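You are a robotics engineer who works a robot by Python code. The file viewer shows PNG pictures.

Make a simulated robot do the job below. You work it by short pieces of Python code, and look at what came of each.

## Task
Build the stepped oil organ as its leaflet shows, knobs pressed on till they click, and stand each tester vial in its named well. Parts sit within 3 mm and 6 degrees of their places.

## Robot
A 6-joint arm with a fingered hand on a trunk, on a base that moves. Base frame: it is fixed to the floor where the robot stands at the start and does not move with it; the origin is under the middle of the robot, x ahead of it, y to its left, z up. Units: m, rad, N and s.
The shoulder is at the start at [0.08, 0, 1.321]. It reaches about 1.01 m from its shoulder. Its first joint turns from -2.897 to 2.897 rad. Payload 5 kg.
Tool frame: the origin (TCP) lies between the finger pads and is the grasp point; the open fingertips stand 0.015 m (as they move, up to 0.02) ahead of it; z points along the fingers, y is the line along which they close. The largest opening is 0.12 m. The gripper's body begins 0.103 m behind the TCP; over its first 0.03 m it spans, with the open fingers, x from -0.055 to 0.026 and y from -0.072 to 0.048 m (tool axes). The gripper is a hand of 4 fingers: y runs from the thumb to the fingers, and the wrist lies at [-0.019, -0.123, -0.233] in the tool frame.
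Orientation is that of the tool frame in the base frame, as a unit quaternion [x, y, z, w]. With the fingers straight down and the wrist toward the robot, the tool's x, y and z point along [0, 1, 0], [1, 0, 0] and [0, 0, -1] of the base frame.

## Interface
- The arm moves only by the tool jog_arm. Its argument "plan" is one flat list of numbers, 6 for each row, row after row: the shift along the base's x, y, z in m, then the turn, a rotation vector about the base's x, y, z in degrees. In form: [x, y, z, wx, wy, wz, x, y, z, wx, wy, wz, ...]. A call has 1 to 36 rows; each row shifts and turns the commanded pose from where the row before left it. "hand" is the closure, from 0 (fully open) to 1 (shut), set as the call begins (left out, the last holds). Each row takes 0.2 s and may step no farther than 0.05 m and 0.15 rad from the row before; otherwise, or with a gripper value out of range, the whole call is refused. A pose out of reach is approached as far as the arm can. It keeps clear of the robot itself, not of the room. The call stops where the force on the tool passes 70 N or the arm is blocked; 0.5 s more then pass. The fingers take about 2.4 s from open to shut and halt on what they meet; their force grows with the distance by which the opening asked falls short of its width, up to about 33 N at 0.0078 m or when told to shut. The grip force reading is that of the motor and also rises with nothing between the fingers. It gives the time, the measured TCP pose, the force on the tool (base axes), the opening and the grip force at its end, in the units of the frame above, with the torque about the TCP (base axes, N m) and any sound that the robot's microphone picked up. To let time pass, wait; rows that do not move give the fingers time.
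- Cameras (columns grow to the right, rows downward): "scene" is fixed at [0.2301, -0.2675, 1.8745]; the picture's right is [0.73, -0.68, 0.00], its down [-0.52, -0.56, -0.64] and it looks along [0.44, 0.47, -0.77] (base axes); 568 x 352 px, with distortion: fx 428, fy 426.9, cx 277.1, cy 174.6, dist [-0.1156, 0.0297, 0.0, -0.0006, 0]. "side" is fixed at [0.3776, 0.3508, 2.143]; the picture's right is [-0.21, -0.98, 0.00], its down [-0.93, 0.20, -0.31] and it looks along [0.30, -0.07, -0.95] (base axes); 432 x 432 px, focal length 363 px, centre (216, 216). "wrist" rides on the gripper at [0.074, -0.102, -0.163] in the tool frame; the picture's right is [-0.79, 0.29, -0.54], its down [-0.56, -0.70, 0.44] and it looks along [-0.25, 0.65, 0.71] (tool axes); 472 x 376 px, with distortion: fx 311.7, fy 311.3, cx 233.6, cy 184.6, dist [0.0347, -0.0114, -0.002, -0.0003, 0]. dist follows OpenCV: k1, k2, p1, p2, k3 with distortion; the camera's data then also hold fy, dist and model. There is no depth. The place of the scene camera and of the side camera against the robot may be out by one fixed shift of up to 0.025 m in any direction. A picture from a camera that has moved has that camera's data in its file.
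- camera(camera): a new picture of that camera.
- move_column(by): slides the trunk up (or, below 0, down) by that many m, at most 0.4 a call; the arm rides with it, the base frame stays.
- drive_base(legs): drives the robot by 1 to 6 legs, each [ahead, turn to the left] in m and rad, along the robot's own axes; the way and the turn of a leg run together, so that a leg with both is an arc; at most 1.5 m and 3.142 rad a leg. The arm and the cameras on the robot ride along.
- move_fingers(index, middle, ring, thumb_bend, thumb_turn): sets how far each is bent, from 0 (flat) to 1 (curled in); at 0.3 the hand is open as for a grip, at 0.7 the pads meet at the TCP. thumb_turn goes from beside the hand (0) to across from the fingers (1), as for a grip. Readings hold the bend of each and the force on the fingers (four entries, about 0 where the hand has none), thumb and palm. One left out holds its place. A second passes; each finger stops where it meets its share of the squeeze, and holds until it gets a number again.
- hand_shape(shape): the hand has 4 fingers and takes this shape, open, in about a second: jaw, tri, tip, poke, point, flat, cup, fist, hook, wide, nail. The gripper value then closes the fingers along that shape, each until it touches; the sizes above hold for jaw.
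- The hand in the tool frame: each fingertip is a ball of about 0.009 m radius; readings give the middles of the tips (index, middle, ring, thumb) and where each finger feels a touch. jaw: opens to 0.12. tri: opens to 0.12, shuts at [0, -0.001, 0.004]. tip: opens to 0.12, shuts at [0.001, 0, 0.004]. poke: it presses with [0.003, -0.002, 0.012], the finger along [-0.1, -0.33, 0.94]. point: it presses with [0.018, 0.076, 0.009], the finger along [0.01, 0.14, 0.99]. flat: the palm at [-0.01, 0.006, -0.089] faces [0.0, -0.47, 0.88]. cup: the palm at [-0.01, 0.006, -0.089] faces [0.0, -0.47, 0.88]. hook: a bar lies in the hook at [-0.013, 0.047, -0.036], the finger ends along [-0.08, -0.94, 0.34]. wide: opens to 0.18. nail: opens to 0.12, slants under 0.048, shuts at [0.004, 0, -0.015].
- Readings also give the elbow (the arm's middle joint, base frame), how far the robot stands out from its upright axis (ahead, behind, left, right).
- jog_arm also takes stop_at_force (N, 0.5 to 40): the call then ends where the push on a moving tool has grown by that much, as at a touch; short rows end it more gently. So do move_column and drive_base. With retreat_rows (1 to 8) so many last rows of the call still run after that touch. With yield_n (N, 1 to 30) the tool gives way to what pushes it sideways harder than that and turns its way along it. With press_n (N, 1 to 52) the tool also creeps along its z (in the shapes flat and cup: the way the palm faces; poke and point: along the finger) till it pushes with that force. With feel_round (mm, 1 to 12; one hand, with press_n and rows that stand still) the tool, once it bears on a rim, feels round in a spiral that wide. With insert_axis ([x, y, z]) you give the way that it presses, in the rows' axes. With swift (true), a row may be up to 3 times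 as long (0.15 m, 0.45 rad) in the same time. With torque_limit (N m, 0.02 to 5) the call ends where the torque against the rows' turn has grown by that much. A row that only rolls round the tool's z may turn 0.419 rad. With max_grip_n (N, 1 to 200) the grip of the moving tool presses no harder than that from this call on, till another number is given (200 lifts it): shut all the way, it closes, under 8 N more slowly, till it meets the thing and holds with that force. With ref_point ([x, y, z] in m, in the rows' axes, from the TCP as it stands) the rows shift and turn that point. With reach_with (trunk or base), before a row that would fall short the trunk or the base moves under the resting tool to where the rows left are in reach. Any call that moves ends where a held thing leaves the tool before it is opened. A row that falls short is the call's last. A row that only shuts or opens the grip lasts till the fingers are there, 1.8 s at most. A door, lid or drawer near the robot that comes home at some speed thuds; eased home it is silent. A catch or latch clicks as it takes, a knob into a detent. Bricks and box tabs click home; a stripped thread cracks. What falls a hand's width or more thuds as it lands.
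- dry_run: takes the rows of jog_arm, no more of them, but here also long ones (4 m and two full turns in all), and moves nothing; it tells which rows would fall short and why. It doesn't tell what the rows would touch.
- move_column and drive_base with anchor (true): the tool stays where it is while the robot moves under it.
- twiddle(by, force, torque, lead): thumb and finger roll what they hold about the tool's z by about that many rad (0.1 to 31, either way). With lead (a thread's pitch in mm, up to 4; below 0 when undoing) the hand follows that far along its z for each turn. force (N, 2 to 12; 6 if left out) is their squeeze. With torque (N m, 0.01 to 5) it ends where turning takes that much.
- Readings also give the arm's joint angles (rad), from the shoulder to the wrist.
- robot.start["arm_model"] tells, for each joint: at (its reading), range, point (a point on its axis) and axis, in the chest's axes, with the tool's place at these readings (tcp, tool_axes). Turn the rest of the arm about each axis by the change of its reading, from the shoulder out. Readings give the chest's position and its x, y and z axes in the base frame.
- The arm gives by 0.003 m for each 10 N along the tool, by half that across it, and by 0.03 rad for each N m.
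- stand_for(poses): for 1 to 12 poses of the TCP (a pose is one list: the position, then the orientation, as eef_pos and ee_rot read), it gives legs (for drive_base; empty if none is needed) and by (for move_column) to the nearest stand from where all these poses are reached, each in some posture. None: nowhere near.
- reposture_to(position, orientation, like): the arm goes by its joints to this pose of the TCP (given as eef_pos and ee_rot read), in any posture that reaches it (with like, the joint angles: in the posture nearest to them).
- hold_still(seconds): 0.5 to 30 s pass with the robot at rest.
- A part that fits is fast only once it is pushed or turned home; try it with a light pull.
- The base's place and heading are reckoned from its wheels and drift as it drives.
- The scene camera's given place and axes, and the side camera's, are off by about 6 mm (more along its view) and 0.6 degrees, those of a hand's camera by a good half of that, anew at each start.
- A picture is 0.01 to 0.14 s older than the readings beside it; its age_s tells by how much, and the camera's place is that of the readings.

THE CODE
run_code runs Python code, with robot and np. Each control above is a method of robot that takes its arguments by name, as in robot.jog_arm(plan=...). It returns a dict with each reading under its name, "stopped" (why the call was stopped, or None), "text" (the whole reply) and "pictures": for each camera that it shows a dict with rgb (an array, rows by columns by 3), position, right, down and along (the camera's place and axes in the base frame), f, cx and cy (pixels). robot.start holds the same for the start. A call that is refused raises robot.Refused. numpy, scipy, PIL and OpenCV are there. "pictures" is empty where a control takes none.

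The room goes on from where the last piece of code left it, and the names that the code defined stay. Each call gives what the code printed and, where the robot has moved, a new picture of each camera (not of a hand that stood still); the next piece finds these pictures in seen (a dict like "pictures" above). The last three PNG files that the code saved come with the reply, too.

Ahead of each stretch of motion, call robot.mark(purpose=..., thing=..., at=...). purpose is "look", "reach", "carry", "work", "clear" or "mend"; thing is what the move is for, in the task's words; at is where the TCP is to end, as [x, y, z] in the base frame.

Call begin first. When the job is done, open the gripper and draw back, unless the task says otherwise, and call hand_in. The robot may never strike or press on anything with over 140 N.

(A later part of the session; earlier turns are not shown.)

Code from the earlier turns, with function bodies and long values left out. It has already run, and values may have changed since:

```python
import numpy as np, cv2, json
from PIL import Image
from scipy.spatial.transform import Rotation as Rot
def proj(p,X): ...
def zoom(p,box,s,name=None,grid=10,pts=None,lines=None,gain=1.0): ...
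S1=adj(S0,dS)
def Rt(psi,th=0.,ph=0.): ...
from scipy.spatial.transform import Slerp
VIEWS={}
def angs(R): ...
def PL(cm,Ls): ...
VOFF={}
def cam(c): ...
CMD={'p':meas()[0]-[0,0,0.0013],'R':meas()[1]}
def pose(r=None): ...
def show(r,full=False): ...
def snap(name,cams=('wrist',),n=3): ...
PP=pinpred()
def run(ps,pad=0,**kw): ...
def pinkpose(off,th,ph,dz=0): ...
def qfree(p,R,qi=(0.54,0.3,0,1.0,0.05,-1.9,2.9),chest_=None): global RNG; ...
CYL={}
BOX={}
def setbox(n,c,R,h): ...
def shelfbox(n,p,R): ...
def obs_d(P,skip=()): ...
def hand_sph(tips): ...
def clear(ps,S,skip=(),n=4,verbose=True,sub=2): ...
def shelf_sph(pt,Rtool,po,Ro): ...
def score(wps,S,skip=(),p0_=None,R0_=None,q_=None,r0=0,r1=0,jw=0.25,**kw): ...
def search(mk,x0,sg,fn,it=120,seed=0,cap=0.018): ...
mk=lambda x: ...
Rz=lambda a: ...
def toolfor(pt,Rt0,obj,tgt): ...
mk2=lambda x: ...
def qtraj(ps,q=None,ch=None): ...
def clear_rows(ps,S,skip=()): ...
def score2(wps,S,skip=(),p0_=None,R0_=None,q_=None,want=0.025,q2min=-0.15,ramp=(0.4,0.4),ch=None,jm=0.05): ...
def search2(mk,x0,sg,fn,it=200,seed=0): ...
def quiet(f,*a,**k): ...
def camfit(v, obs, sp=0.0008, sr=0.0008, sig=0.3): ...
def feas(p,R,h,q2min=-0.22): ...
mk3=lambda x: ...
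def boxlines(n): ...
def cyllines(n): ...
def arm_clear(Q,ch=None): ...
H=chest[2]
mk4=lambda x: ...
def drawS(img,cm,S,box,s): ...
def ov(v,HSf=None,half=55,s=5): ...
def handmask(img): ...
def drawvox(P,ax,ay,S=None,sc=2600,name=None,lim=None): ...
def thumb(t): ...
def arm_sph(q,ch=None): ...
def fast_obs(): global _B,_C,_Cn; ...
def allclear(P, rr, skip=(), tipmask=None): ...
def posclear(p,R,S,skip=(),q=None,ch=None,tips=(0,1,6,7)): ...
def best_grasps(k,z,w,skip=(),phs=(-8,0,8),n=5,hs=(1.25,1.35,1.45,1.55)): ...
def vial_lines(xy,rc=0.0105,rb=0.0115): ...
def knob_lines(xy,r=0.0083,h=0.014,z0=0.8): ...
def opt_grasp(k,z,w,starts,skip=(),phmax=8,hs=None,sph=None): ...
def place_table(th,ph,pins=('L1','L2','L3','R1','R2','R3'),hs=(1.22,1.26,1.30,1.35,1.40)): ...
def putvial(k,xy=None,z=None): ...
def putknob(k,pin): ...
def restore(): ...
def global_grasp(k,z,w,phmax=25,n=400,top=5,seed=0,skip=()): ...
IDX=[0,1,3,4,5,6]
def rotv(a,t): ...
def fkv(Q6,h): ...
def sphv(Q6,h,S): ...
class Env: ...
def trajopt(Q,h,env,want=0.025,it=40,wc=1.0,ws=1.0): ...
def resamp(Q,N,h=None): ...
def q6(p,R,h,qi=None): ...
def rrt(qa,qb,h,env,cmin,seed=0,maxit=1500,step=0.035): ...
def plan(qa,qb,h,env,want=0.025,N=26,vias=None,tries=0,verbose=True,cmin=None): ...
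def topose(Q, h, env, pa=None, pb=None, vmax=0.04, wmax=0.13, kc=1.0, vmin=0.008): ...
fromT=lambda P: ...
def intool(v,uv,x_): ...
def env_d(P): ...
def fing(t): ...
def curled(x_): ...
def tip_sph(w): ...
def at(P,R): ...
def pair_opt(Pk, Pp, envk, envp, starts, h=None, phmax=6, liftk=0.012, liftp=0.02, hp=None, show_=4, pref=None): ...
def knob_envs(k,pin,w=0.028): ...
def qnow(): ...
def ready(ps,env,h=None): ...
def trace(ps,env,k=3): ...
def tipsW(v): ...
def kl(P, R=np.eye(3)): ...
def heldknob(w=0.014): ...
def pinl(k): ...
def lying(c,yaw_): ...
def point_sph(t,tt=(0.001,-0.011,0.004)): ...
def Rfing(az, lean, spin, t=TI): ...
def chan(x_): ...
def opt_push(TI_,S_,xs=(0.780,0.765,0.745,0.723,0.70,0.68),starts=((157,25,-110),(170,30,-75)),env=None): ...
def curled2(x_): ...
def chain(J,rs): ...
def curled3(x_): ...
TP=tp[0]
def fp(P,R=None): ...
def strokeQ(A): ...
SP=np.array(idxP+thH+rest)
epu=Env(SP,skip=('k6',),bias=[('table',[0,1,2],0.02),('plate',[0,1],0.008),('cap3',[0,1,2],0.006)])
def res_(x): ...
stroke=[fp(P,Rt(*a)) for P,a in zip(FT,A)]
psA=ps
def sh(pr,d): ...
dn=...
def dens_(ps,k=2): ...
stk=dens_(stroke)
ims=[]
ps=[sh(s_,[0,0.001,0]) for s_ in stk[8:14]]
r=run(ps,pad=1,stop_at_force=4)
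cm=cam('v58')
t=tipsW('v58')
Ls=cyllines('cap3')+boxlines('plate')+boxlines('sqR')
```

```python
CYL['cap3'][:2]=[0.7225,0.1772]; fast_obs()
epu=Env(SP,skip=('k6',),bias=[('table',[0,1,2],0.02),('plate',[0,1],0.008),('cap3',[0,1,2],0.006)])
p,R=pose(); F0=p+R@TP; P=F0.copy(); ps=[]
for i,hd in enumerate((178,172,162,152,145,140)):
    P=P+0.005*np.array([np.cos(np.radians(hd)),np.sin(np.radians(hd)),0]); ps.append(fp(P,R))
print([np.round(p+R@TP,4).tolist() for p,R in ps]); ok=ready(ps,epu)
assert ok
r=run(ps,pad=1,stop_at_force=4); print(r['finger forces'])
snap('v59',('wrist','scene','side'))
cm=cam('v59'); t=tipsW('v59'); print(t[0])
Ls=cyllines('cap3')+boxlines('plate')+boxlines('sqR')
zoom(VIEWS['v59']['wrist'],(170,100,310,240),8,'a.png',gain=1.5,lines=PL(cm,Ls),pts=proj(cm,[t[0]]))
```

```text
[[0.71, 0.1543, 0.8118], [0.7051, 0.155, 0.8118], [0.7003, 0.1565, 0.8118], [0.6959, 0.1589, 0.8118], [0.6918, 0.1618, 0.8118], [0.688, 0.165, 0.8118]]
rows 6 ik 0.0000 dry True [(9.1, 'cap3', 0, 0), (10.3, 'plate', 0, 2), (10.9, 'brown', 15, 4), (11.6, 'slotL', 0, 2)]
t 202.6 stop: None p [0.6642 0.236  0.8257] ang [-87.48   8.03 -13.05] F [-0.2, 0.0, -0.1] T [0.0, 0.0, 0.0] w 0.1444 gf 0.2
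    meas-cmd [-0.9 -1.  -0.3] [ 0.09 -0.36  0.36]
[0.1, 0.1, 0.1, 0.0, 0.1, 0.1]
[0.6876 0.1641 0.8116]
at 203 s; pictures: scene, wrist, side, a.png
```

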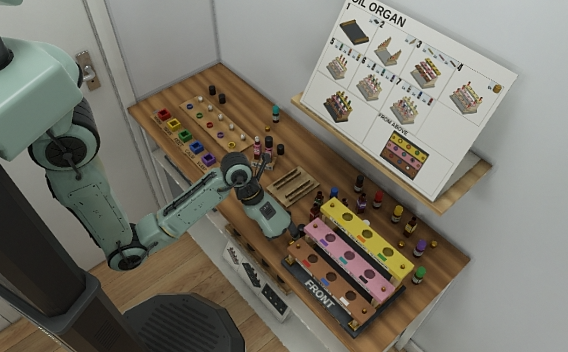

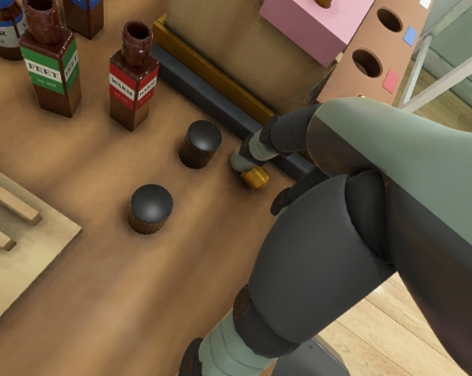

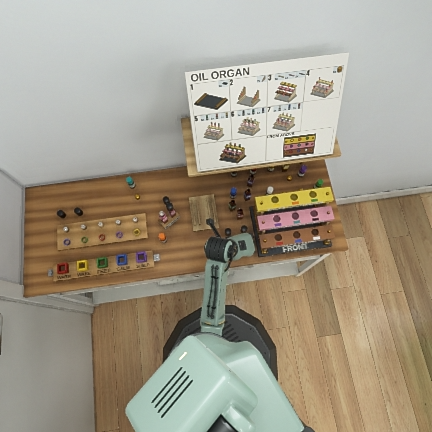

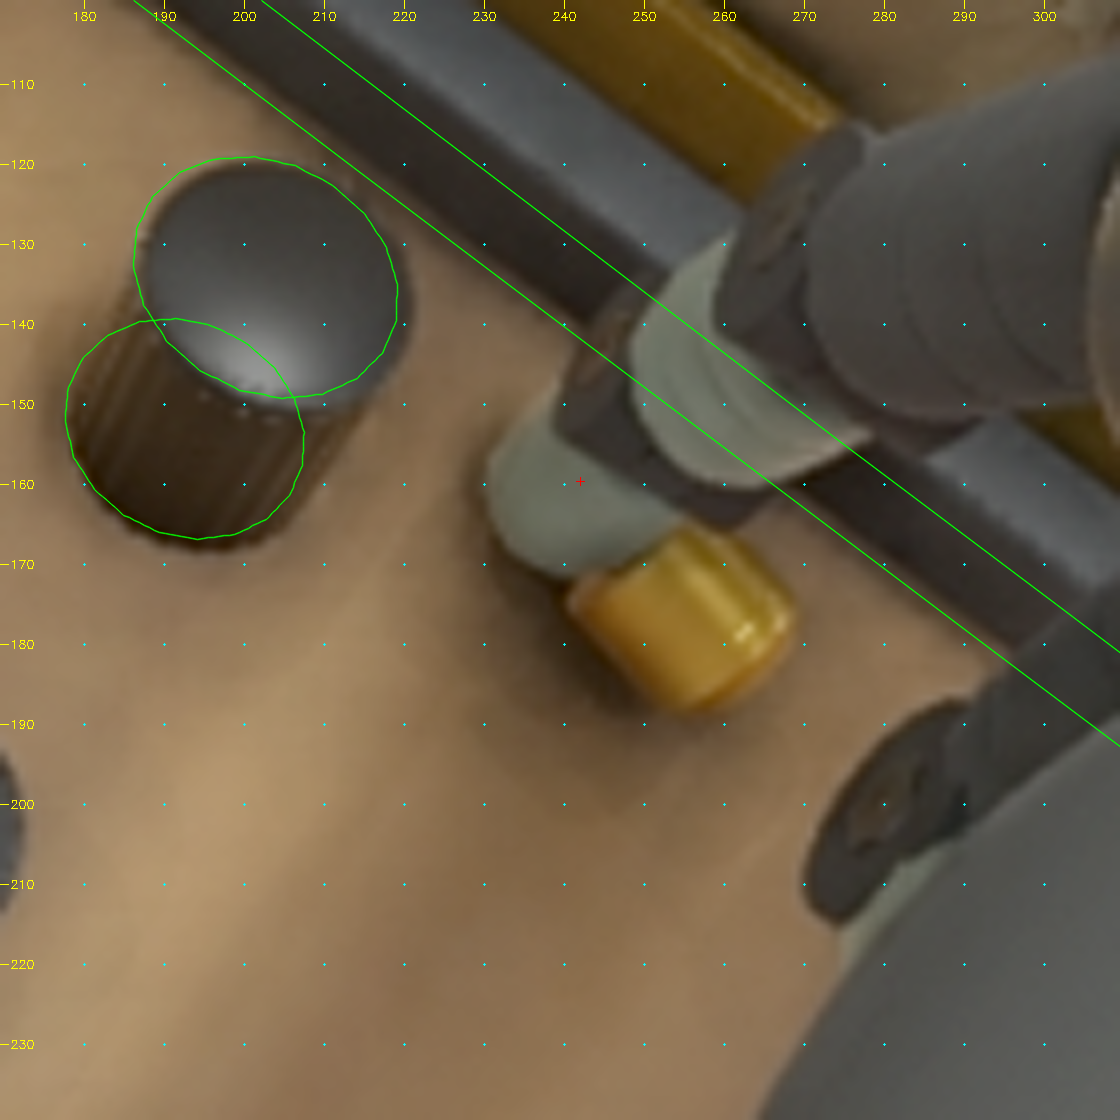

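```python
p,R=pose(); F0=p+R@TP; P=F0.copy(); ps=[]
for i,hd in enumerate((134,130,126,123,122,122,122,122)):
    P=P+0.005*np.array([np.cos(np.radians(hd)),np.sin(np.radians(hd)),0]); ps.append(fp(P,Rt(-87.8+i*0.8,8-i*0.7,-13+i*0.3)))
print([np.round(p+R@TP,4).tolist() for p,R in ps]); ok=ready(ps,epu); print(qtraj(ps)[0][-1])
assert ok
r=run(ps,pad=1,stop_at_force=4); print(r['finger forces'])
snap('v60',('wrist','scene','side'))
cm=cam('v60'); t=tipsW('v60'); print(t[0])
Ls=cyllines('cap3')+boxlines('plate')+cyllines('cap4')
zoom(VIEWS['v60']['wrist'],(170,100,310,240),8,'a.png',gain=1.5,lines=PL(cm,Ls),pts=proj(cm,[t[0]]))
```

```text
[[0.6845, 0.1686, 0.8118], [0.6813, 0.1724, 0.8118], [0.6783, 0.1764, 0.8118], [0.6756, 0.1806, 0.8118], [0.673, 0.1849, 0.8118], [0.6703, 0.1891, 0.8118], [0.6677, 0.1934, 0.8118], [0.665, 0.1976, 0.8118]]
rows 8 ik 0.0000 dry True [(13.0, 'brown', 0, 4), (16.8, 'plate', 0, 2), (20.6, 'slotL', 0, 3), (21.4, 'cap3', 0, 0)]
[ 0.5162 -0.1559  0.      2.2352 -0.4313 -1.8493  1.0925]
t 204.7 stop: None p [0.6366 0.2674 0.8252] ang [-82.     3.54 -11.24] F [-0.1, 0.6, 0.1] T [0.02, 0.03, 0.01] w 0.1444 gf 0.0
    meas-cmd [ 0.2 -0.3  0.4] [ 0.4  -0.39  0.22]
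[0.1, 0.0, 0.0, 0.0, 0.1, 0.1]
[0.6656 0.1975 0.8118]
at 205 s; pictures: scene, wrist, side, a.png
```

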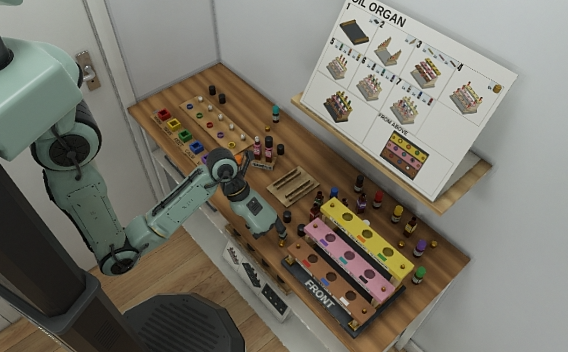

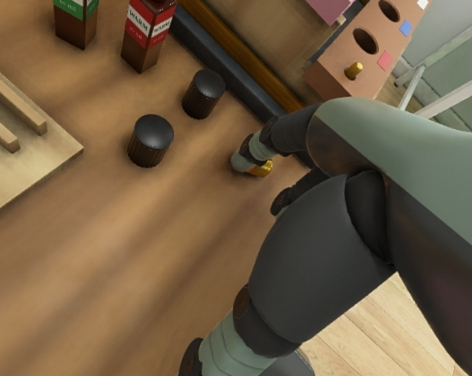

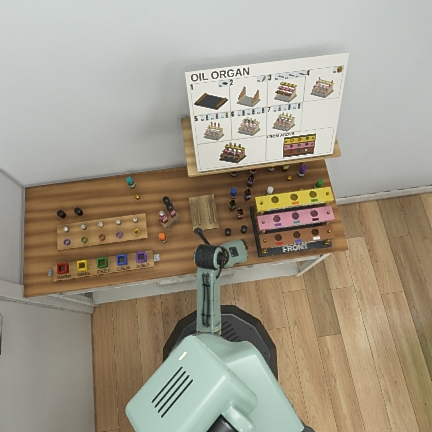

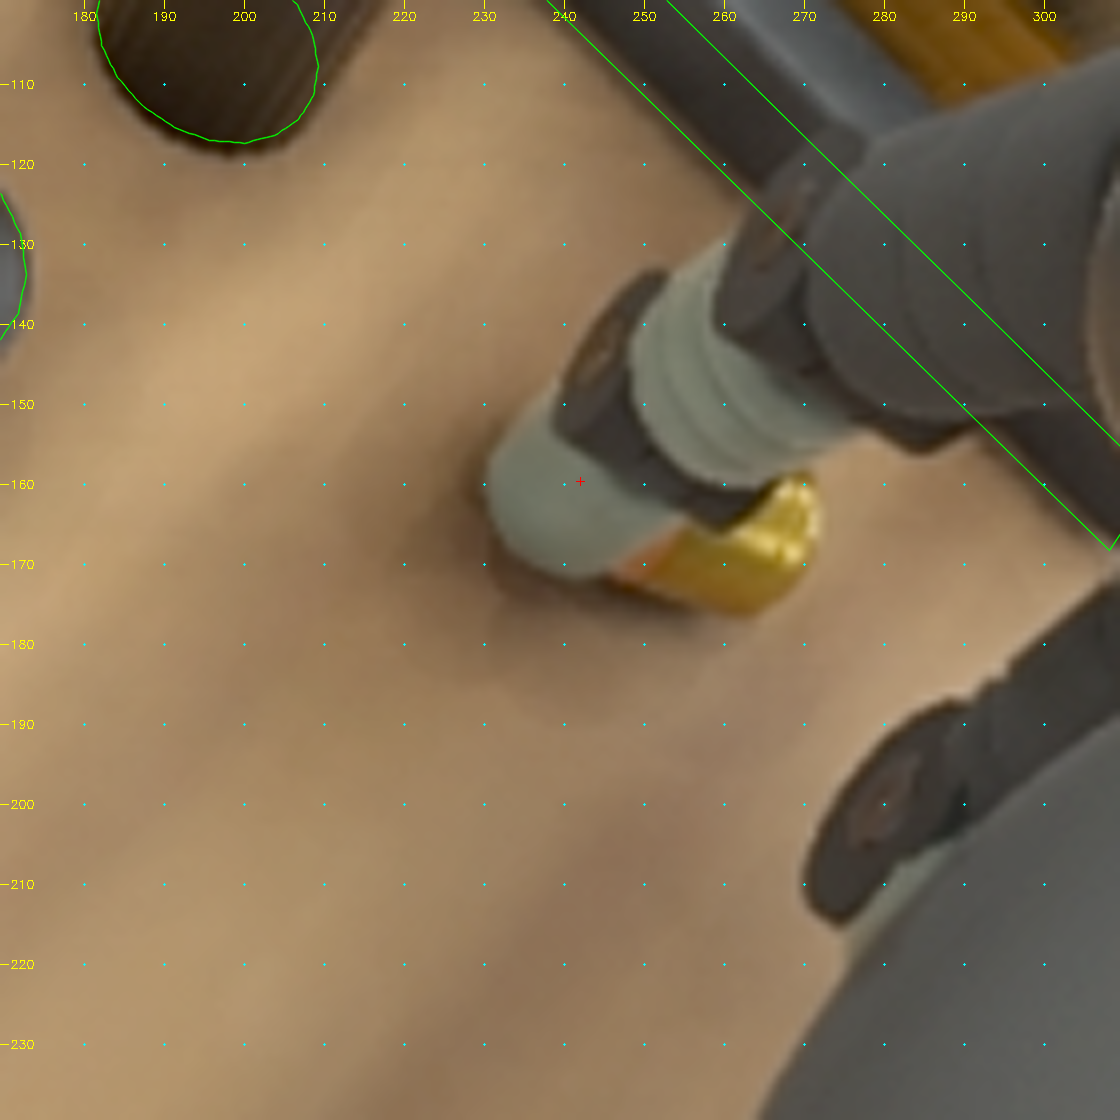

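```python
cm=cam('v60'); ims=[]
for yw,c0 in ((195,(0.6495,0.192)),(205,(0.6505,0.190)),(215,(0.6515,0.188))):
    ims.append(zoom(VIEWS['v60']['wrist'],(225,140,285,195),10,None,gain=1.5,grid=0,lines=PL(cm,kl(*lying(np.r_[c0,0.809],yw)))))
s=zoom(VIEWS['v60']['scene'],(265,225,305,262),15,None,gain=1.3,grid=0,lines=PL(S1,kl(*lying(np.r_[0.6505,0.190,0.809],205))))[:550]
Image.fromarray(np.vstack([np.hstack(ims[:2]),np.hstack([ims[2],s])])).save('a.png')
def curled(x_): return curled3(x_)
eL=Env(tip_sph(0.028),skip=('k6',),bias=[('table',[0,1,2,6,7],0.02)])
def lyingpose(c,al,var,t1,ph=-3):
    R=Rt(al+90,t1,ph) if var>0 else Rt(al-90,-t1,ph)
    n=np.array([np.cos(np.radians(al)),np.sin(np.radians(al)),0]); return at(np.r_[c,0.8118]+n*0.002,R)
def lyfeas(c,al,var,t1,h):
    p,R=lyingpose(c,al,var,t1); ok,q=feas(p,R,h,-0.2)
    return eL.D(q[IDX][None],h)[0].min()*1000 if ok else None
for c0 in ((0.65,0.19),(0.66,0.22),(0.69,0.31)):
    print(c0)
    for var in (1,-1):
        for t1 in (20,40,60):
            o=[]
            for al in range(30,331,30):
                v=[(lyfeas(c0,al,var,t1,h),h) for h in (H,1.5)]; o.append('/'.join('  -' if a is None else '%3d'%max(a,-9) for a,_ in v))
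            print('  ',var,t1,' '.join(o))
print('        ','     '.join('%3d'%a for a in range(30,331,30)))
```

```text
(0.65, 0.19)
   1 20   -/  -   -/  -   -/  -   -/ 19   6/  6   -/  -   -/  -  -9/ -9  -9/ -9   -/ -9   -/ -9
   1 40   -/  -   -/  9   -/  -   9/  9   -/  -   -/  -   -/  -  -9/ -9  -9/ -9   -/ -9   -/  -
   1 60   -/  -   -/  -   -/  -  -9/  -   -/  -   -/  -   -/  -  -9/ -9  -9/  -   -/  -   -/  -
   -1 20  -1/ -1   5/  5   -/  -  19/  -  13/ 13   -/ -5   -/  -   -/  -   -/  -   -/  -   -/ -9
   -1 40   5/  5  -1/ -1   -/  -   -/  -   -/  -   3/  3   -/  -   -/  -   -/  -   -/  -   -/ -9
   -1 60  -5/ -5  -2/ -2   -/  -   -/  -   -/  -   1/  -   -/  -   -/  -   -/  -   -/  -   -/  -
(0.66, 0.22)
   1 20   -/  -   -/  -   -/  -   -/ 15  19/ 19   -/  -   -/  -  -9/ -9  -9/ -9  -9/ -9   -/ -9
   1 40   -/  -   -/  3   -/  -   -/  9   -/  -   -/  -   -/  -  -9/ -9  -9/ -9   -/ -9   -/  -
   1 60   -/  -   -/  -   -/  -  -9/  -   -/  -   -/  -   -/  -  -9/ -9  -9/ -9   -/  -   -/  -
   -1 20   7/  7  12/ 12   -/  -   -/  -  19/ 19   -/ 19   -/ 13   -/  -   -/  -   -/  -   -/ 11
   -1 40  -1/ -1   0/  0   -/  -   -/  -   -/  -  15/ 15   -/  -   -/  -   -/  -   -/  -   -/  0
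   -1 60   -/ -6  -9/ -9   -/  -   -/  -   -/  -   9/  -   -/  -   -/  -   -/  -   -/  -   -/  -
(0.69, 0.31)
   1 20   -/ 19   -/  -   -/  -   -/ 19   -/ 19   -/  -   -/  -   -/  -   0/  0   9/  9   -/  9
   1 40   -/  -   -/  -   -/  -   -/  -   9/  9   -/  -   -/  -   -/  -  -9/ -9  -6/ -6   -/  -
   1 60   -/  -   -/  -   -/  -   -/  -   -/  -   -/  -   -/  -   -/ -9  -9/ -9   -/  -   -/  -
   -1 20  16/ 16  19/ 19   -/  -   -/  -  19/ 19  19/ 19   -/ 19   -/  -   -/  -   -/  -   -/  -
   -1 40   -/ -9  10/ 10   -/  -   -/  -   -/  -  15/ 15   -/ 15   -/  -   -/  -   -/  -   -/ 12
   -1 60   -/  -  -9/ -9   -/  9   -/  -   -/  -   -/  -   -/  -   -/  -   -/  -   -/  -   -/  -
          30      60      90     120     150     180     210     240     270     300     330
at 205 s; pictures: a.png
```

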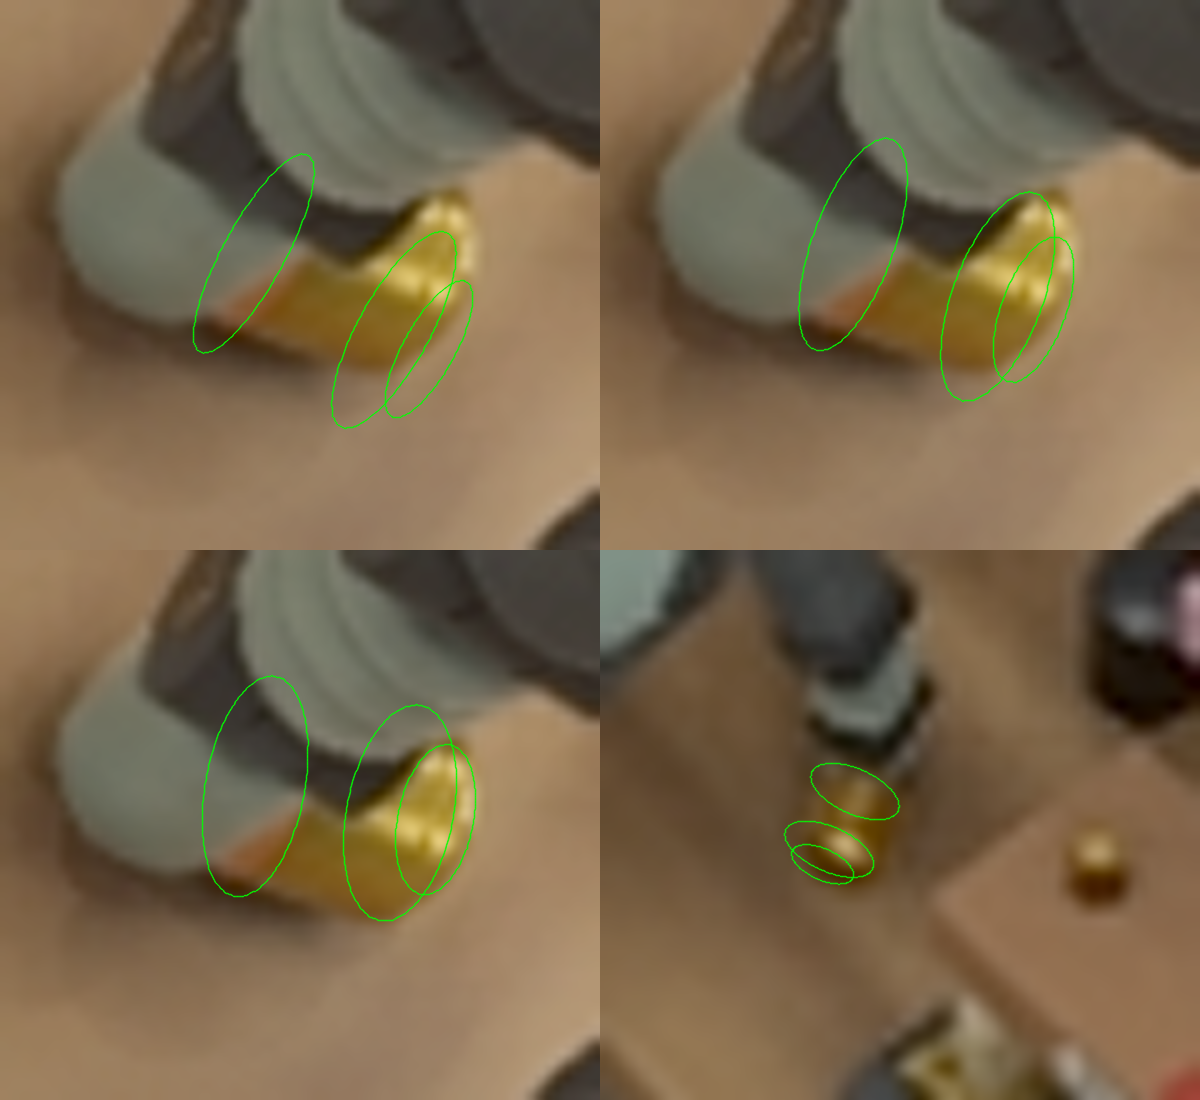

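```python
KL=np.array([0.6515,0.188]); AL=212.
def endpose(c,al,th,dz=0): return at(np.r_[c,0.8125+dz],Rt(al-180,th,-3))
def cl(pr,env,h=None):
    ok,q=feas(*pr,h or H,-0.2); return env.D(q[IDX][None],h or H)[0].min()*1000 if ok else -99
print('end pinch',[(th,round(cl(endpose(KL,AL,th),eL),1)) for th in (0,-10,-20,-30,-40)])
for c0 in ((0.68,0.29),(0.70,0.30),(0.69,0.33),(0.71,0.34),(0.71,0.39)):
    for al in (165,180,195):
        print(c0,al,'set',[round(cl(endpose(c0,al,th),eL)) for th in (-10,-20,-30)],'pick',[round(cl(lyingpose(c0,al,-1,t1),eL)) for t1 in (30,40,50,60)])
for th in (40,50,60):
    print('theta2',th)
    for pin in ('L1','L2','L3','R3'):
        ek,ep=knob_envs('k6',pin); o=[]
        for psi in range(-120,91,15):
            o.append(round(min(cl(at(PP[pin]+[0,0,dz],Rt(psi,th,0)),ep) for dz in (0.002,0.028))))
        print('  ',pin,o)
print(list(range(-120,91,15)))
```

```text
end pinch [(0, np.float64(6.6)), (-10, np.float64(16.5)), (-20, np.float64(19.8)), (-30, -99), (-40, -99)]
(0.68, 0.29) 165 set [-99, 20, 18] pick [17, -99, -99, -99]
(0.68, 0.29) 180 set [-99, -99, -99] pick [17, 15, -99, -99]
(0.68, 0.29) 195 set [21, -99, -99] pick [-99, 15, 12, 9]
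(0.7, 0.3) 165 set [15, 13, 10] pick [17, -99, -99, -99]
(0.7, 0.3) 180 set [15, 15, -99] pick [17, 15, 12, -99]
(0.7, 0.3) 195 set [17, -99, -99] pick [-99, 14, 12, 9]
(0.69, 0.33) 165 set [21, 20, 18] pick [17, -99, -99, -99]
(0.69, 0.33) 180 set [-99, -99, -99] pick [17, 15, -99, -99]
(0.69, 0.33) 195 set [-99, -99, -99] pick [17, 15, 12, 9]
(0.71, 0.34) 165 set [8, 8, 6] pick [17, -99, -99, -99]
(0.71, 0.34) 180 set [8, 8, 8] pick [17, 15, -99, -99]
(0.71, 0.34) 195 set [10, -99, -99] pick [17, 15, 12, 9]
(0.71, 0.39) 165 set [15, 15, 16] pick [-99, -99, -99, -99]
(0.71, 0.39) 180 set [19, 19, 18] pick [17, -99, -99, -99]
(0.71, 0.39) 195 set [21, -99, -99] pick [17, 15, 12, -99]
theta2 40
   L1 [-99, -99, -99, -99, 10, 2, -6, -13, -99, -99, -99, -99, -99, -99, -99]
   L2 [12, 18, 19, 15, 10, 2, -6, -13, -99, -99, -99, -99, -99, -99, -99]
   L3 [19, 19, 19, 18, 12, 11, 10, 10, 10, -99, -99, -99, -99, -99, -99]
   R3 [19, 20, 20, 19, 19, 20, 22, 22, -99, -99, -99, -99, -99, -99, -99]
theta2 50
   L1 [-99, -99, -99, -99, -99, 2, -9, -12, -99, -99, -99, -99, -99, -99, -99]
   L2 [12, -99, -99, -99, 3, 1, -9, -12, -99, -99, -99, -99, -99, -99, -99]
   L3 [14, 14, 14, 12, 3, 1, 1, 1, 1, -99, -99, -99, -99, -99, -99]
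   R3 [14, 15, 15, 14, 13, 15, 18, -99, -99, -99, -99, -99, -99, -99, -99]
theta2 60
   L1 [-99, -99, -99, -99, -99, -8, -9, -16, -99, -99, -99, -99, -99, -99, -99]
   L2 [-99, -99, -99, -99, -6, -8, -9, -16, -99, -99, -99, -99, -99, -99, -99]
   L3 [8, 10, 9, 6, -6, -9, -9, -9, -9, -99, -99, -99, -99, -99, -99]
   R3 [9, 10, 10, 8, 8, 10, 13, -99, -99, -99, -99, -99, -99, -99, -99]
[-120, -105, -90, -75, -60, -45, -30, -15, 0, 15, 30, 45, 60, 75, 90]
at 205 s; pictures: none, as the robot has not moved
```

```python
p,R=pose()
bk=np.array([np.cos(np.radians(32)),np.sin(np.radians(32)),0])
ps=[(p+bk*0.003+[0,0,0.0003],R),(p+bk*0.007+[0,0,0.005],R),(p+bk*0.009+[0,0,0.018],Rt(-80,3,-10)),(p+bk*0.009+[0,-0.004,0.034],Rt(-76,2,-8))]
CYL['k6']=[KL[0],KL[1],0.012,0.8,0.818]; fast_obs()
assert ready(ps,epu)
robot.mark(purpose='mend',thing='brass knob',at=[0.6515,0.188,0.816])
r=run(ps)
r=show(robot.hand_shape(shape='tip')); print(r['fingertips'])
snap('v61',('wrist','scene','side'))
cm=cam('v61')
zoom(VIEWS['v61']['wrist'],(190,130,330,270),8,'a.png',gain=1.5,lines=PL(cm,kl(*lying(np.r_[KL,0.809],AL))))
zoom(VIEWS['v61']['scene'],(265,225,305,262),15,'b.png',gain=1.3,grid=0,lines=PL(S1,kl(*lying(np.r_[KL,0.809],AL))))
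```

```text
rows 4 ik 0.0000 dry True [(22.6, 'table', 0, 0), (39.5, 'cap3', 12, 0), (39.5, 'cap4', 11, 0), (45.0, 'brown', 0, 4)]
t 206.0 stop: None p [0.6438 0.2675 0.8585] ang [-75.56   2.57  -8.18] F [-0.2, 0.1, -0.6] T [0.02, -0.03, 0.01] w 0.1444 gf 0.0
    meas-cmd [-0.2 -1.  -0.3] [ 0.31 -0.5   0.45]
t 206.9 stop: None p [0.643  0.2681 0.8582] ang [-75.7    2.43  -8.11] F [0.0, 0.1, 0.7] T [0.01, -0.01, 0.02] w 0.1142 gf 0.1
[[0.0012, 0.0668, 0.0047], [-0.0116, -0.0057, -0.056], [-0.0329, -0.0086, -0.066], [-0.0001, -0.07, 0.0022]]
at 207 s; pictures: scene, wrist, side, a.png, b.png
```

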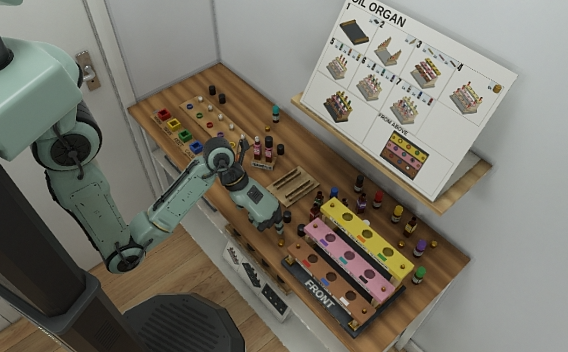

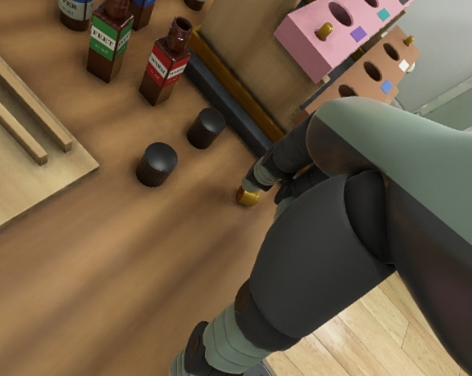

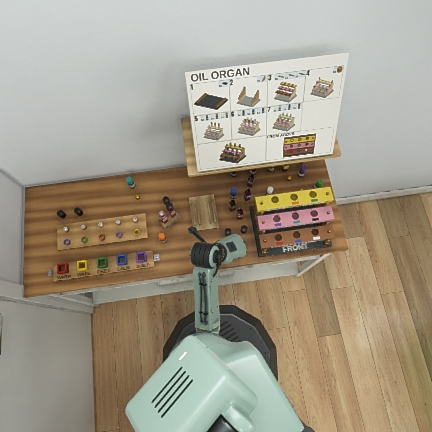

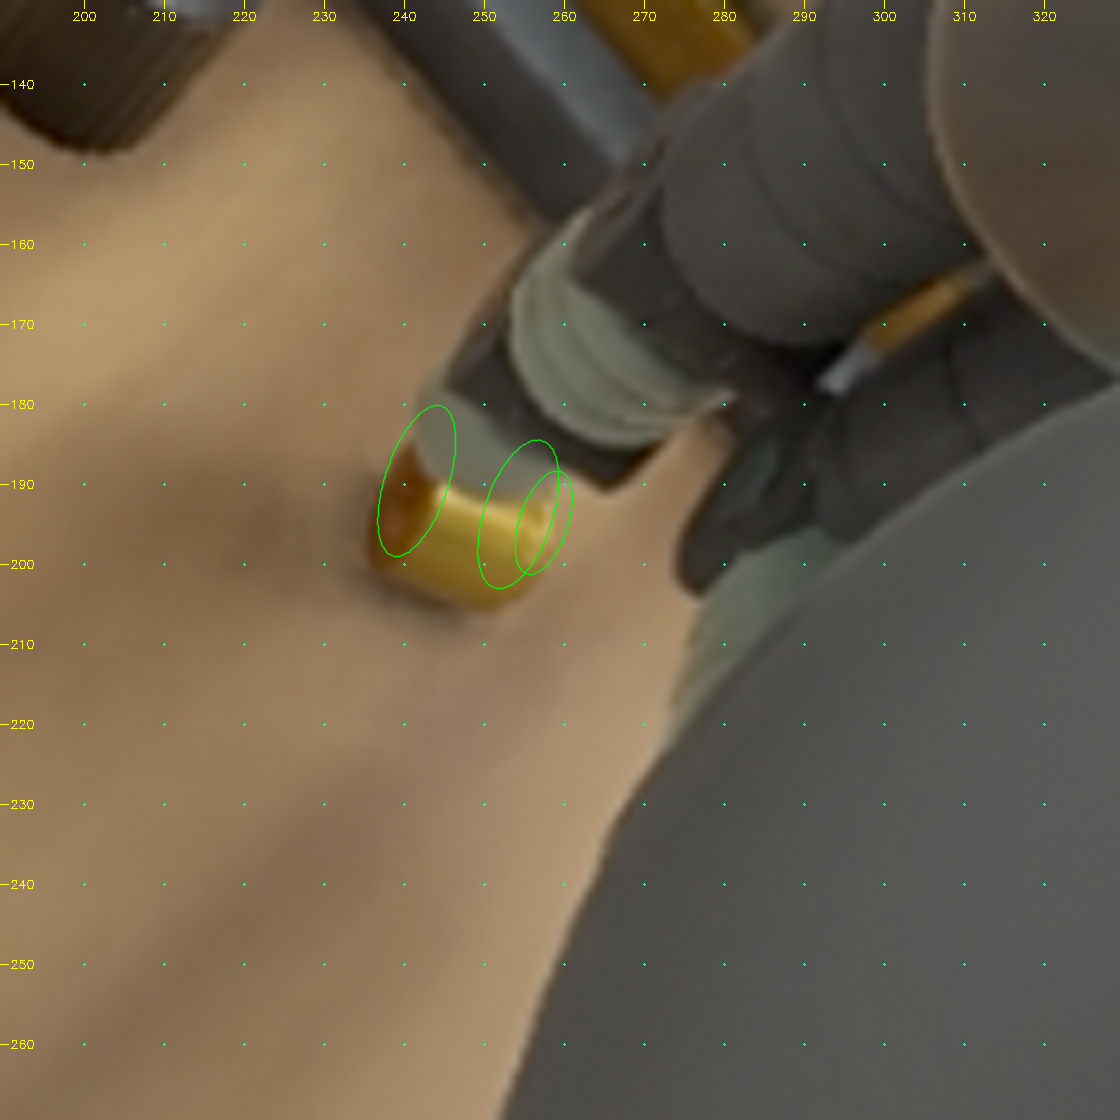

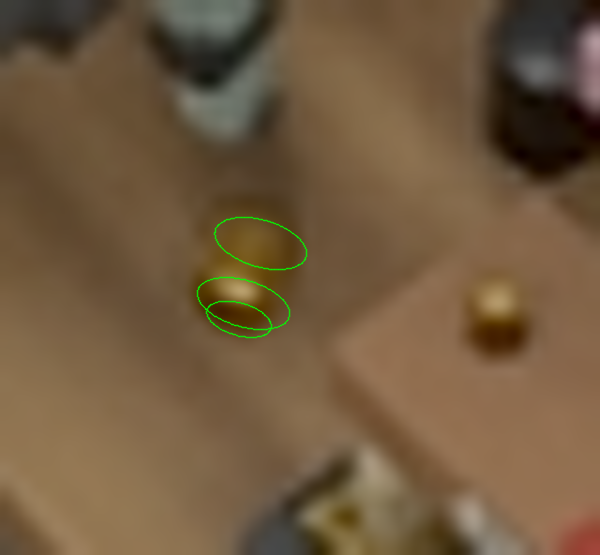

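```python
import inspect
import time
for cn in ['scene','side','wrist']:
    r=robot.camera(camera=cn); p=r['pictures'][cn]
    Image.fromarray(cv2.resize(p['rgb'],None,fx=2,fy=2,interpolation=cv2.INTER_CUBIC)).save(f'/tmp/{cn}.png') 
print(r['text'])
print({k:np.round(v,4).tolist() for k,v in CYL.items()})
print({k:np.round(np.hstack([np.ravel(x) for x in v]),3).tolist() for k,v in BOX.items()})
```

```text
taken
{'white': [0.8445, 0.0494, 0.011, 0.84, 0.866], 'green': [0.8356, -0.1466, 0.011, 0.84, 0.866], 'purple': [0.9051, -0.1003, 0.011, 0.84, 0.866], 'blue': [0.868, 0.1877, 0.011, 0.84, 0.866], 'orange': [0.7462, 0.4834, 0.011, 0.84, 0.866], 'teal': [0.9936, 0.5711, 0.011, 0.84, 0.866], 'red': [0.9538, 0.086, 0.011, 0.84, 0.866], 'yellow': [0.9518, 0.013, 0.011, 0.84, 0.866], 'black': [0.9599, 0.1641, 0.011, 0.84, 0.866], 'sqY': [0.9411, -0.0413, 0.0158, 0.8, 0.862], 'sqYn': [0.9411, -0.0413, 0.008, 0.86, 0.8845], 'sqB': [0.8494, 0.1356, 0.0158, 0.8, 0.862], 'sqBn': [0.8494, 0.1356, 0.008, 0.86, 0.8845], 'sqG': [0.8183, 0.2026, 0.0158, 0.8, 0.862], 'sqGn': [0.8183, 0.2026, 0.008, 0.86, 0.8845], 'sqP': [0.9039, 0.1094, 0.0158, 0.8, 0.862], 'sqPn': [0.9039, 0.1094, 0.008, 0.86, 0.8845], 'sqRn': [0.777, 0.1804, 0.008, 0.86, 0.8845], 'cap3': [0.7225, 0.1772, 0.012, 0.8, 0.83], 'cap4': [0.7243, 0.2395, 0.012, 0.8, 0.83], 'cap2': [0.922, 0.79, 0.015, 0.8, 0.83], 'cap1': [0.925, 0.854, 0.015, 0.8, 0.83], 'cap5': [0.8975, 0.4489, 0.012, 0.8, 0.83], 'k1': [0.8329, -0.0094, 0.009, 0.8, 0.817], 'k2': [0.8959, -0.0506, 0.009, 0.8, 0.817], 'k3': [0.8329, -0.0801, 0.009, 0.8, 0.817], 'k4': [0.9632, -0.1162, 0.009, 0.8, 0.817], 'k5': [0.9395, 0.5585, 0.009, 0.8, 0.817], 'k6': [0.6515, 0.188, 0.012, 0.8, 0.818], 'pinL1': [0.6482, 0.1234, 0.0037, 0.8592, 0.8872], 'pinL2': [0.706,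 0.1201, 0.0037, 0.899, 0.927], 'pinL3': [0.7635, 0.1165, 0.0037, 0.9385, 0.9665], 'pinR1': [0.6349, -0.1127, 0.0037, 0.859, 0.887], 'pinR2': [0.6934, -0.1159, 0.0037, 0.8991, 0.9271], 'pinR3': [0.7513, -0.1186, 0.0037, 0.9389, 0.9669], 'sw': [0.8131, 0.4663, 0.019, 0.8, 0.9205], 'sb': [0.8357, 0.4332, 0.019, 0.8, 0.9266], 'whiteb': [0.8445, 0.0494, 0.012, 0.8, 0.84], 'greenb': [0.8356, -0.1466, 0.012, 0.8, 0.84], 'purpleb': [0.9051, -0.1003, 0.012, 0.8, 0.84], 'blueb': [0.868, 0.1877, 0.012, 0.8, 0.84], 'orangeb': [0.7462, 0.4834, 0.012, 0.8, 0.84], 'tealb': [0.9936, 0.5711, 0.012, 0.8, 0.84], 'redb': [0.9538, 0.086, 0.012, 0.8, 0.84], 'yellowb': [0.9518, 0.013, 0.012, 0.8, 0.84], 'blackb': [0.9599, 0.1641, 0.012, 0.8, 0.84], 'ins1': [0.8423, 0.5769, 0.01, 0.8, 0.835], 'ins2': [0.8456, 0.6422, 0.01, 0.8, 0.835], 'ringY': [0.7939, 0.5792, 0.014, 0.8, 0.82], 'ringP': [0.7979, 0.6453, 0.014, 0.8, 0.82]}
{'plate': [0.702, 0.002, 0.806, 0.998, 0.056, 0.0, -0.056, 0.998, -0.0, -0.0, 0.0, 1.0, 0.1, 0.138, 0.006], 'sideL1': [0.648, 0.123, 0.84, 0.998, 0.056, 0.0, -0.056, 0.998, -0.0, -0.0, 0.0, 1.0, 0.03, 0.005, 0.02], 'sideL2': [0.706, 0.12, 0.86, 0.998, 0.056, 0.0, -0.056, 0.998, -0.0, -0.0, 0.0, 1.0, 0.03, 0.005, 0.04], 'sideL3': [0.764, 0.117, 0.879, 0.998, 0.056, 0.0, -0.056, 0.998, -0.0, -0.0, 0.0, 1.0, 0.03, 0.005, 0.059], 'slotL': [0.706, 0.12, 0.823, 0.998, 0.056, 0.0, -0.056, 0.998, -0.0, -0.0, 0.0, 1.0, 0.094, 0.011, 0.012], 'sideR1': [0.635, -0.113, 0.84, 0.998, 0.056, 0.0, -0.056, 0.998, -0.0, -0.0, 0.0, 1.0, 0.03, 0.005, 0.02], 'sideR2': [0.693, -0.116, 0.86, 0.998, 0.056, 0.0, -0.056, 0.998, -0.0, -0.0, 0.0, 1.0, 0.03, 0.005, 0.04], 'sideR3': [0.751, -0.119, 0.88, 0.998, 0.056, 0.0, -0.056, 0.998, -0.0, -0.0, 0.0, 1.0, 0.03, 0.005, 0.06], 'slotR': [0.693, -0.116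, 0.823, 0.998, 0.056, 0.0, -0.056, 0.998, -0.0, -0.0, 0.0, 1.0, 0.094, 0.011, 0.012], 'brown': [0.642, 0.005, 0.868, 0.998, 0.057, 0.0, -0.057, 0.998, -0.0, -0.0, 0.0, 1.0, 0.024, 0.135, 0.008], 'pink': [0.7, 0.002, 0.908, 0.999, 0.054, 0.0, -0.054, 0.999, -0.0, -0.0, 0.0, 1.0, 0.024, 0.135, 0.008], 'yelsh': [0.758, -0.002, 0.947, 0.999, 0.053, 0.0, -0.053, 0.999, -0.0, -0.0, 0.0, 1.0, 0.024, 0.135, 0.008], 'rack': [0.822, 0.314, 0.804, 0.998, 0.056, 0.0, -0.056, 0.998, -0.0, -0.0, 0.0, 1.0, 0.071, 0.052, 0.004], 'stand': [0.822, 0.449, 0.811, 0.528, 0.849, 0.0, -0.849, 0.528, 0.0, 0.0, 0.0, 1.0, 0.038, 0.022, 0.011], 'rails': [0.822, 0.314, 0.812, 0.998, 0.056, 0.0, -0.056, 0.998, -0.0, -0.0, 0.0, 1.0, 0.056, 0.042, 0.012], 'brR': [0.926, -0.096, 1.111, 0.999, 0.051, 0.0, -0.051, 0.999, -0.0, -0.0, 0.0, 1.0, 0.09, 0.01, 0.004], 'brRw': [1.011, -0.1, 1.072, 0.999, 0.051, 0.0, -0.051, 0.999, -0.0, -0.0, 0.0, 1.0, 0.005, 0.01, 0.043], 'brL': [0.946, 0.302, 1.111, 0.999, 0.051, 0.0, -0.051, 0.999, -0.0, -0.0, 0.0, 1.0, 0.09, 0.01, 0.004], 'brLw': [1.031, 0.297, 1.072, 0.999, 0.051, 0.0, -0.051, 0.999, -0.0, -0.0, 0.0, 1.0, 0.005, 0.01, 0.043], 'sockets': [0.699, 0.714, 0.817, 0.998, 0.058, 0.0, -0.058, 0.998, -0.0, -0.0, 0.0, 1.0, 0.021, 0.178, 0.017], 'strip': [0.689, 0.714, 0.805, 0.998, 0.058, 0.0, -0.058, 0.998, -0.0, -0.0, 0.0, 1.0, 0.034, 0.2, 0.006], 'tray': [0.827, 0.709, 0.804, 0.998, 0.062, 0.0, -0.062, 0.998, -0.0, -0.0, 0.0, 1.0, 0.05, 0.176, 0.005], 'sqR': [0.778, 0.182, 0.831, 0.995, 0.105, 0.0, -0.105, 0.995, -0.0, -0.0, 0.0, 1.0, 0.01, 0.01, 0.031]}
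at 207 s; pictures: scene.png, side.png, wrist.png
```

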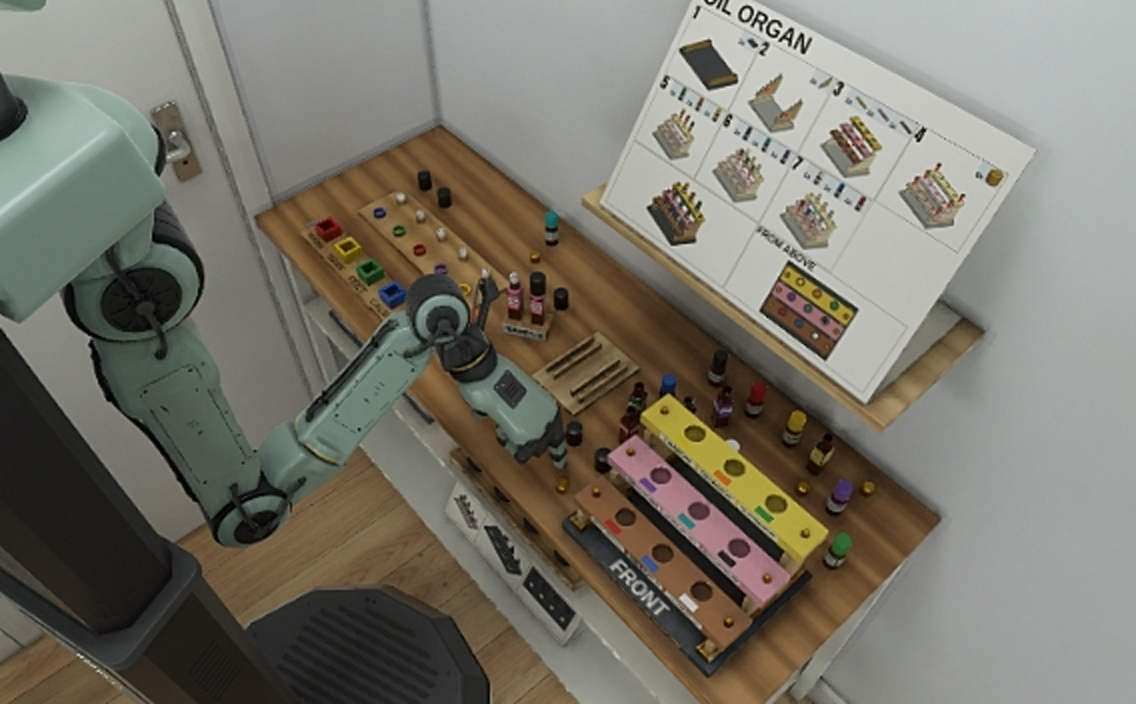

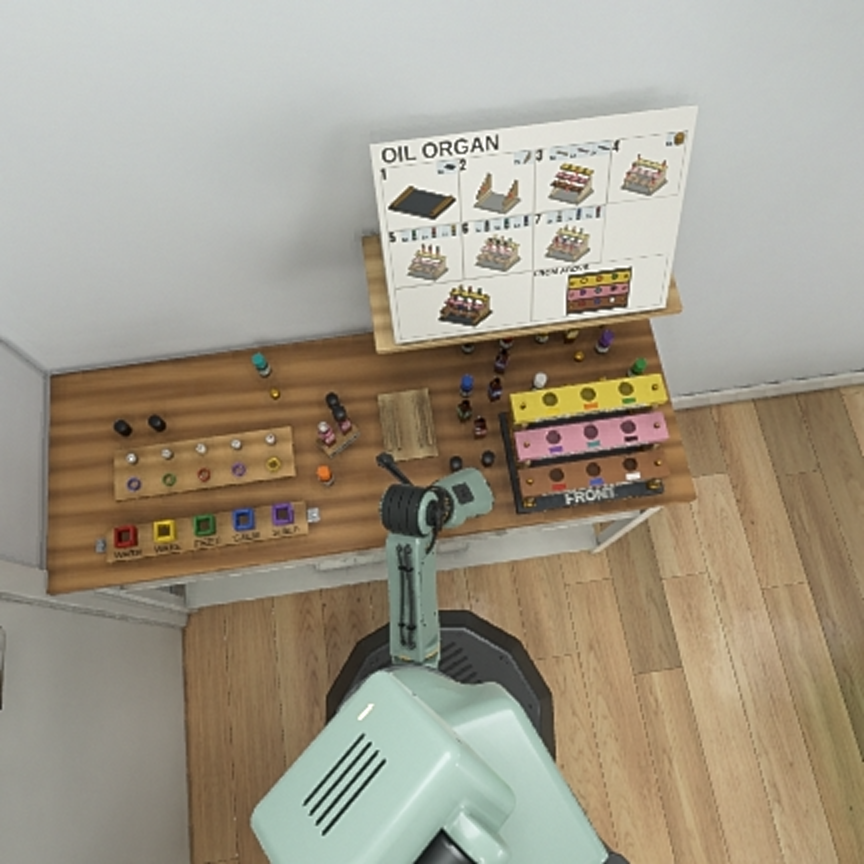

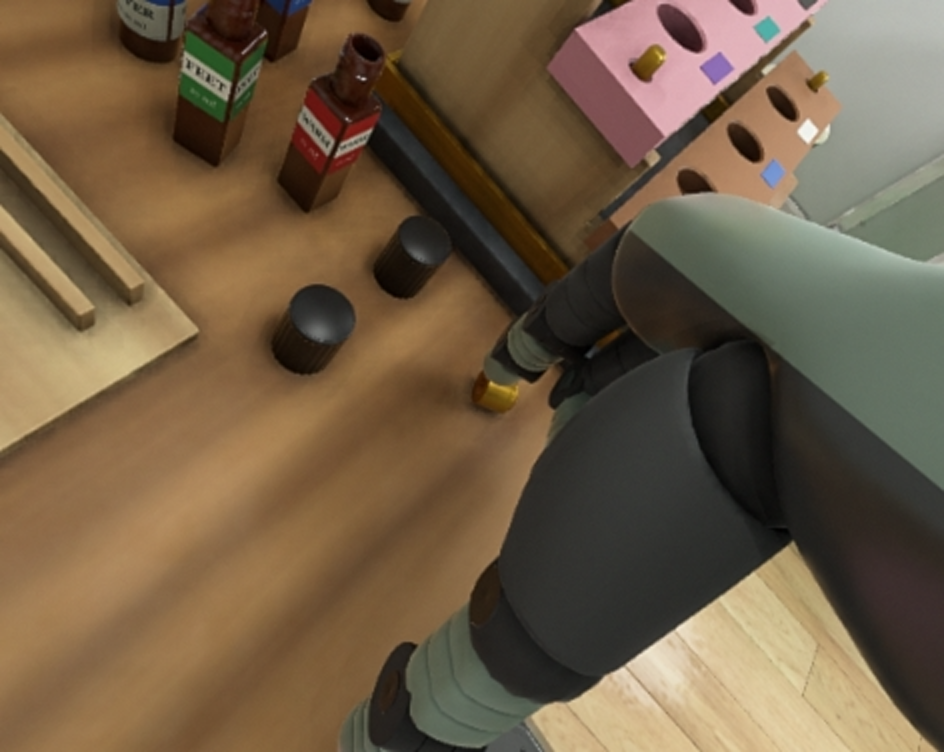

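```python
o=snap('v62',('wrist',),4)
print(o['p'],angs(o['R']),o['r']['fingertips'],o['r']['joint angles'])
print('v61' in VOFF, VOFF.get('v61'))
cm=cam('v61')
c_=np.array([0.650,0.191,0.809]); 
ims=[]
for al in (200,210,220):
    P,R=lying(c_,al)
    cm2=dict(cm); cm2['rgb']=VIEWS['v62']['wrist']['rgb']
    ims.append(zoom(cm2,(228,176,268,216),10,None,0,None,[proj(cm,L) for L in kl(P,R)],1.3))
ims.append(zoom(cm2,(228,176,268,216),10,None,10,None,None,1.3))
Image.fromarray(np.vstack([np.hstack(ims[:2]),np.hstack(ims[2:])])).save('/tmp/a.png')
print(eL.__dict__.keys())
for h in (1.2,1.3,1.352,1.45,1.55):
    print(h,[(t1,var,round(cl(lyingpose(c_[:2],210,var,t1),eL,h))) for var in (1,-1) for t1 in (20,30,45,60)])
```

```text
[0.643  0.2681 0.8582] [-75.7    2.43  -8.11] [[0.0012, 0.0668, 0.0047], [-0.0116, -0.0057, -0.056], [-0.0329, -0.0086, -0.066], [-0.0001, -0.07, 0.0022]] [0.494, -0.122, 0.0, 2.3, -0.468, -1.888, 0.955]
False None
dict_keys(['S', 'cn', 'C', 'bn', 'cs', 'Rs', 'hs', 'nm', 'B'])
1.2 [(20, 1, -99), (30, 1, -16), (45, 1, -99), (60, 1, -99), (20, -1, -99), (30, -1, -99), (45, -1, -99), (60, -1, -99)]
1.3 [(20, 1, -99), (30, 1, -99), (45, 1, -99), (60, 1, -99), (20, -1, -99), (30, -1, -99), (45, -1, -99), (60, -1, -99)]
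1.352 [(20, 1, -99), (30, 1, -99), (45, 1, -99), (60, 1, -99), (20, -1, -99), (30, -1, -99), (45, -1, -99), (60, -1, -99)]
1.45 [(20, 1, -99), (30, 1, -99), (45, 1, -99), (60, 1, -99), (20, -1, -99), (30, -1, -99), (45, -1, -99), (60, -1, -99)]
1.55 [(20, 1, -99), (30, 1, -99), (45, 1, -99), (60, 1, -18), (20, -1, -99), (30, -1, -99), (45, -1, -99), (60, -1, -99)]
at 207 s; pictures: a.png
```

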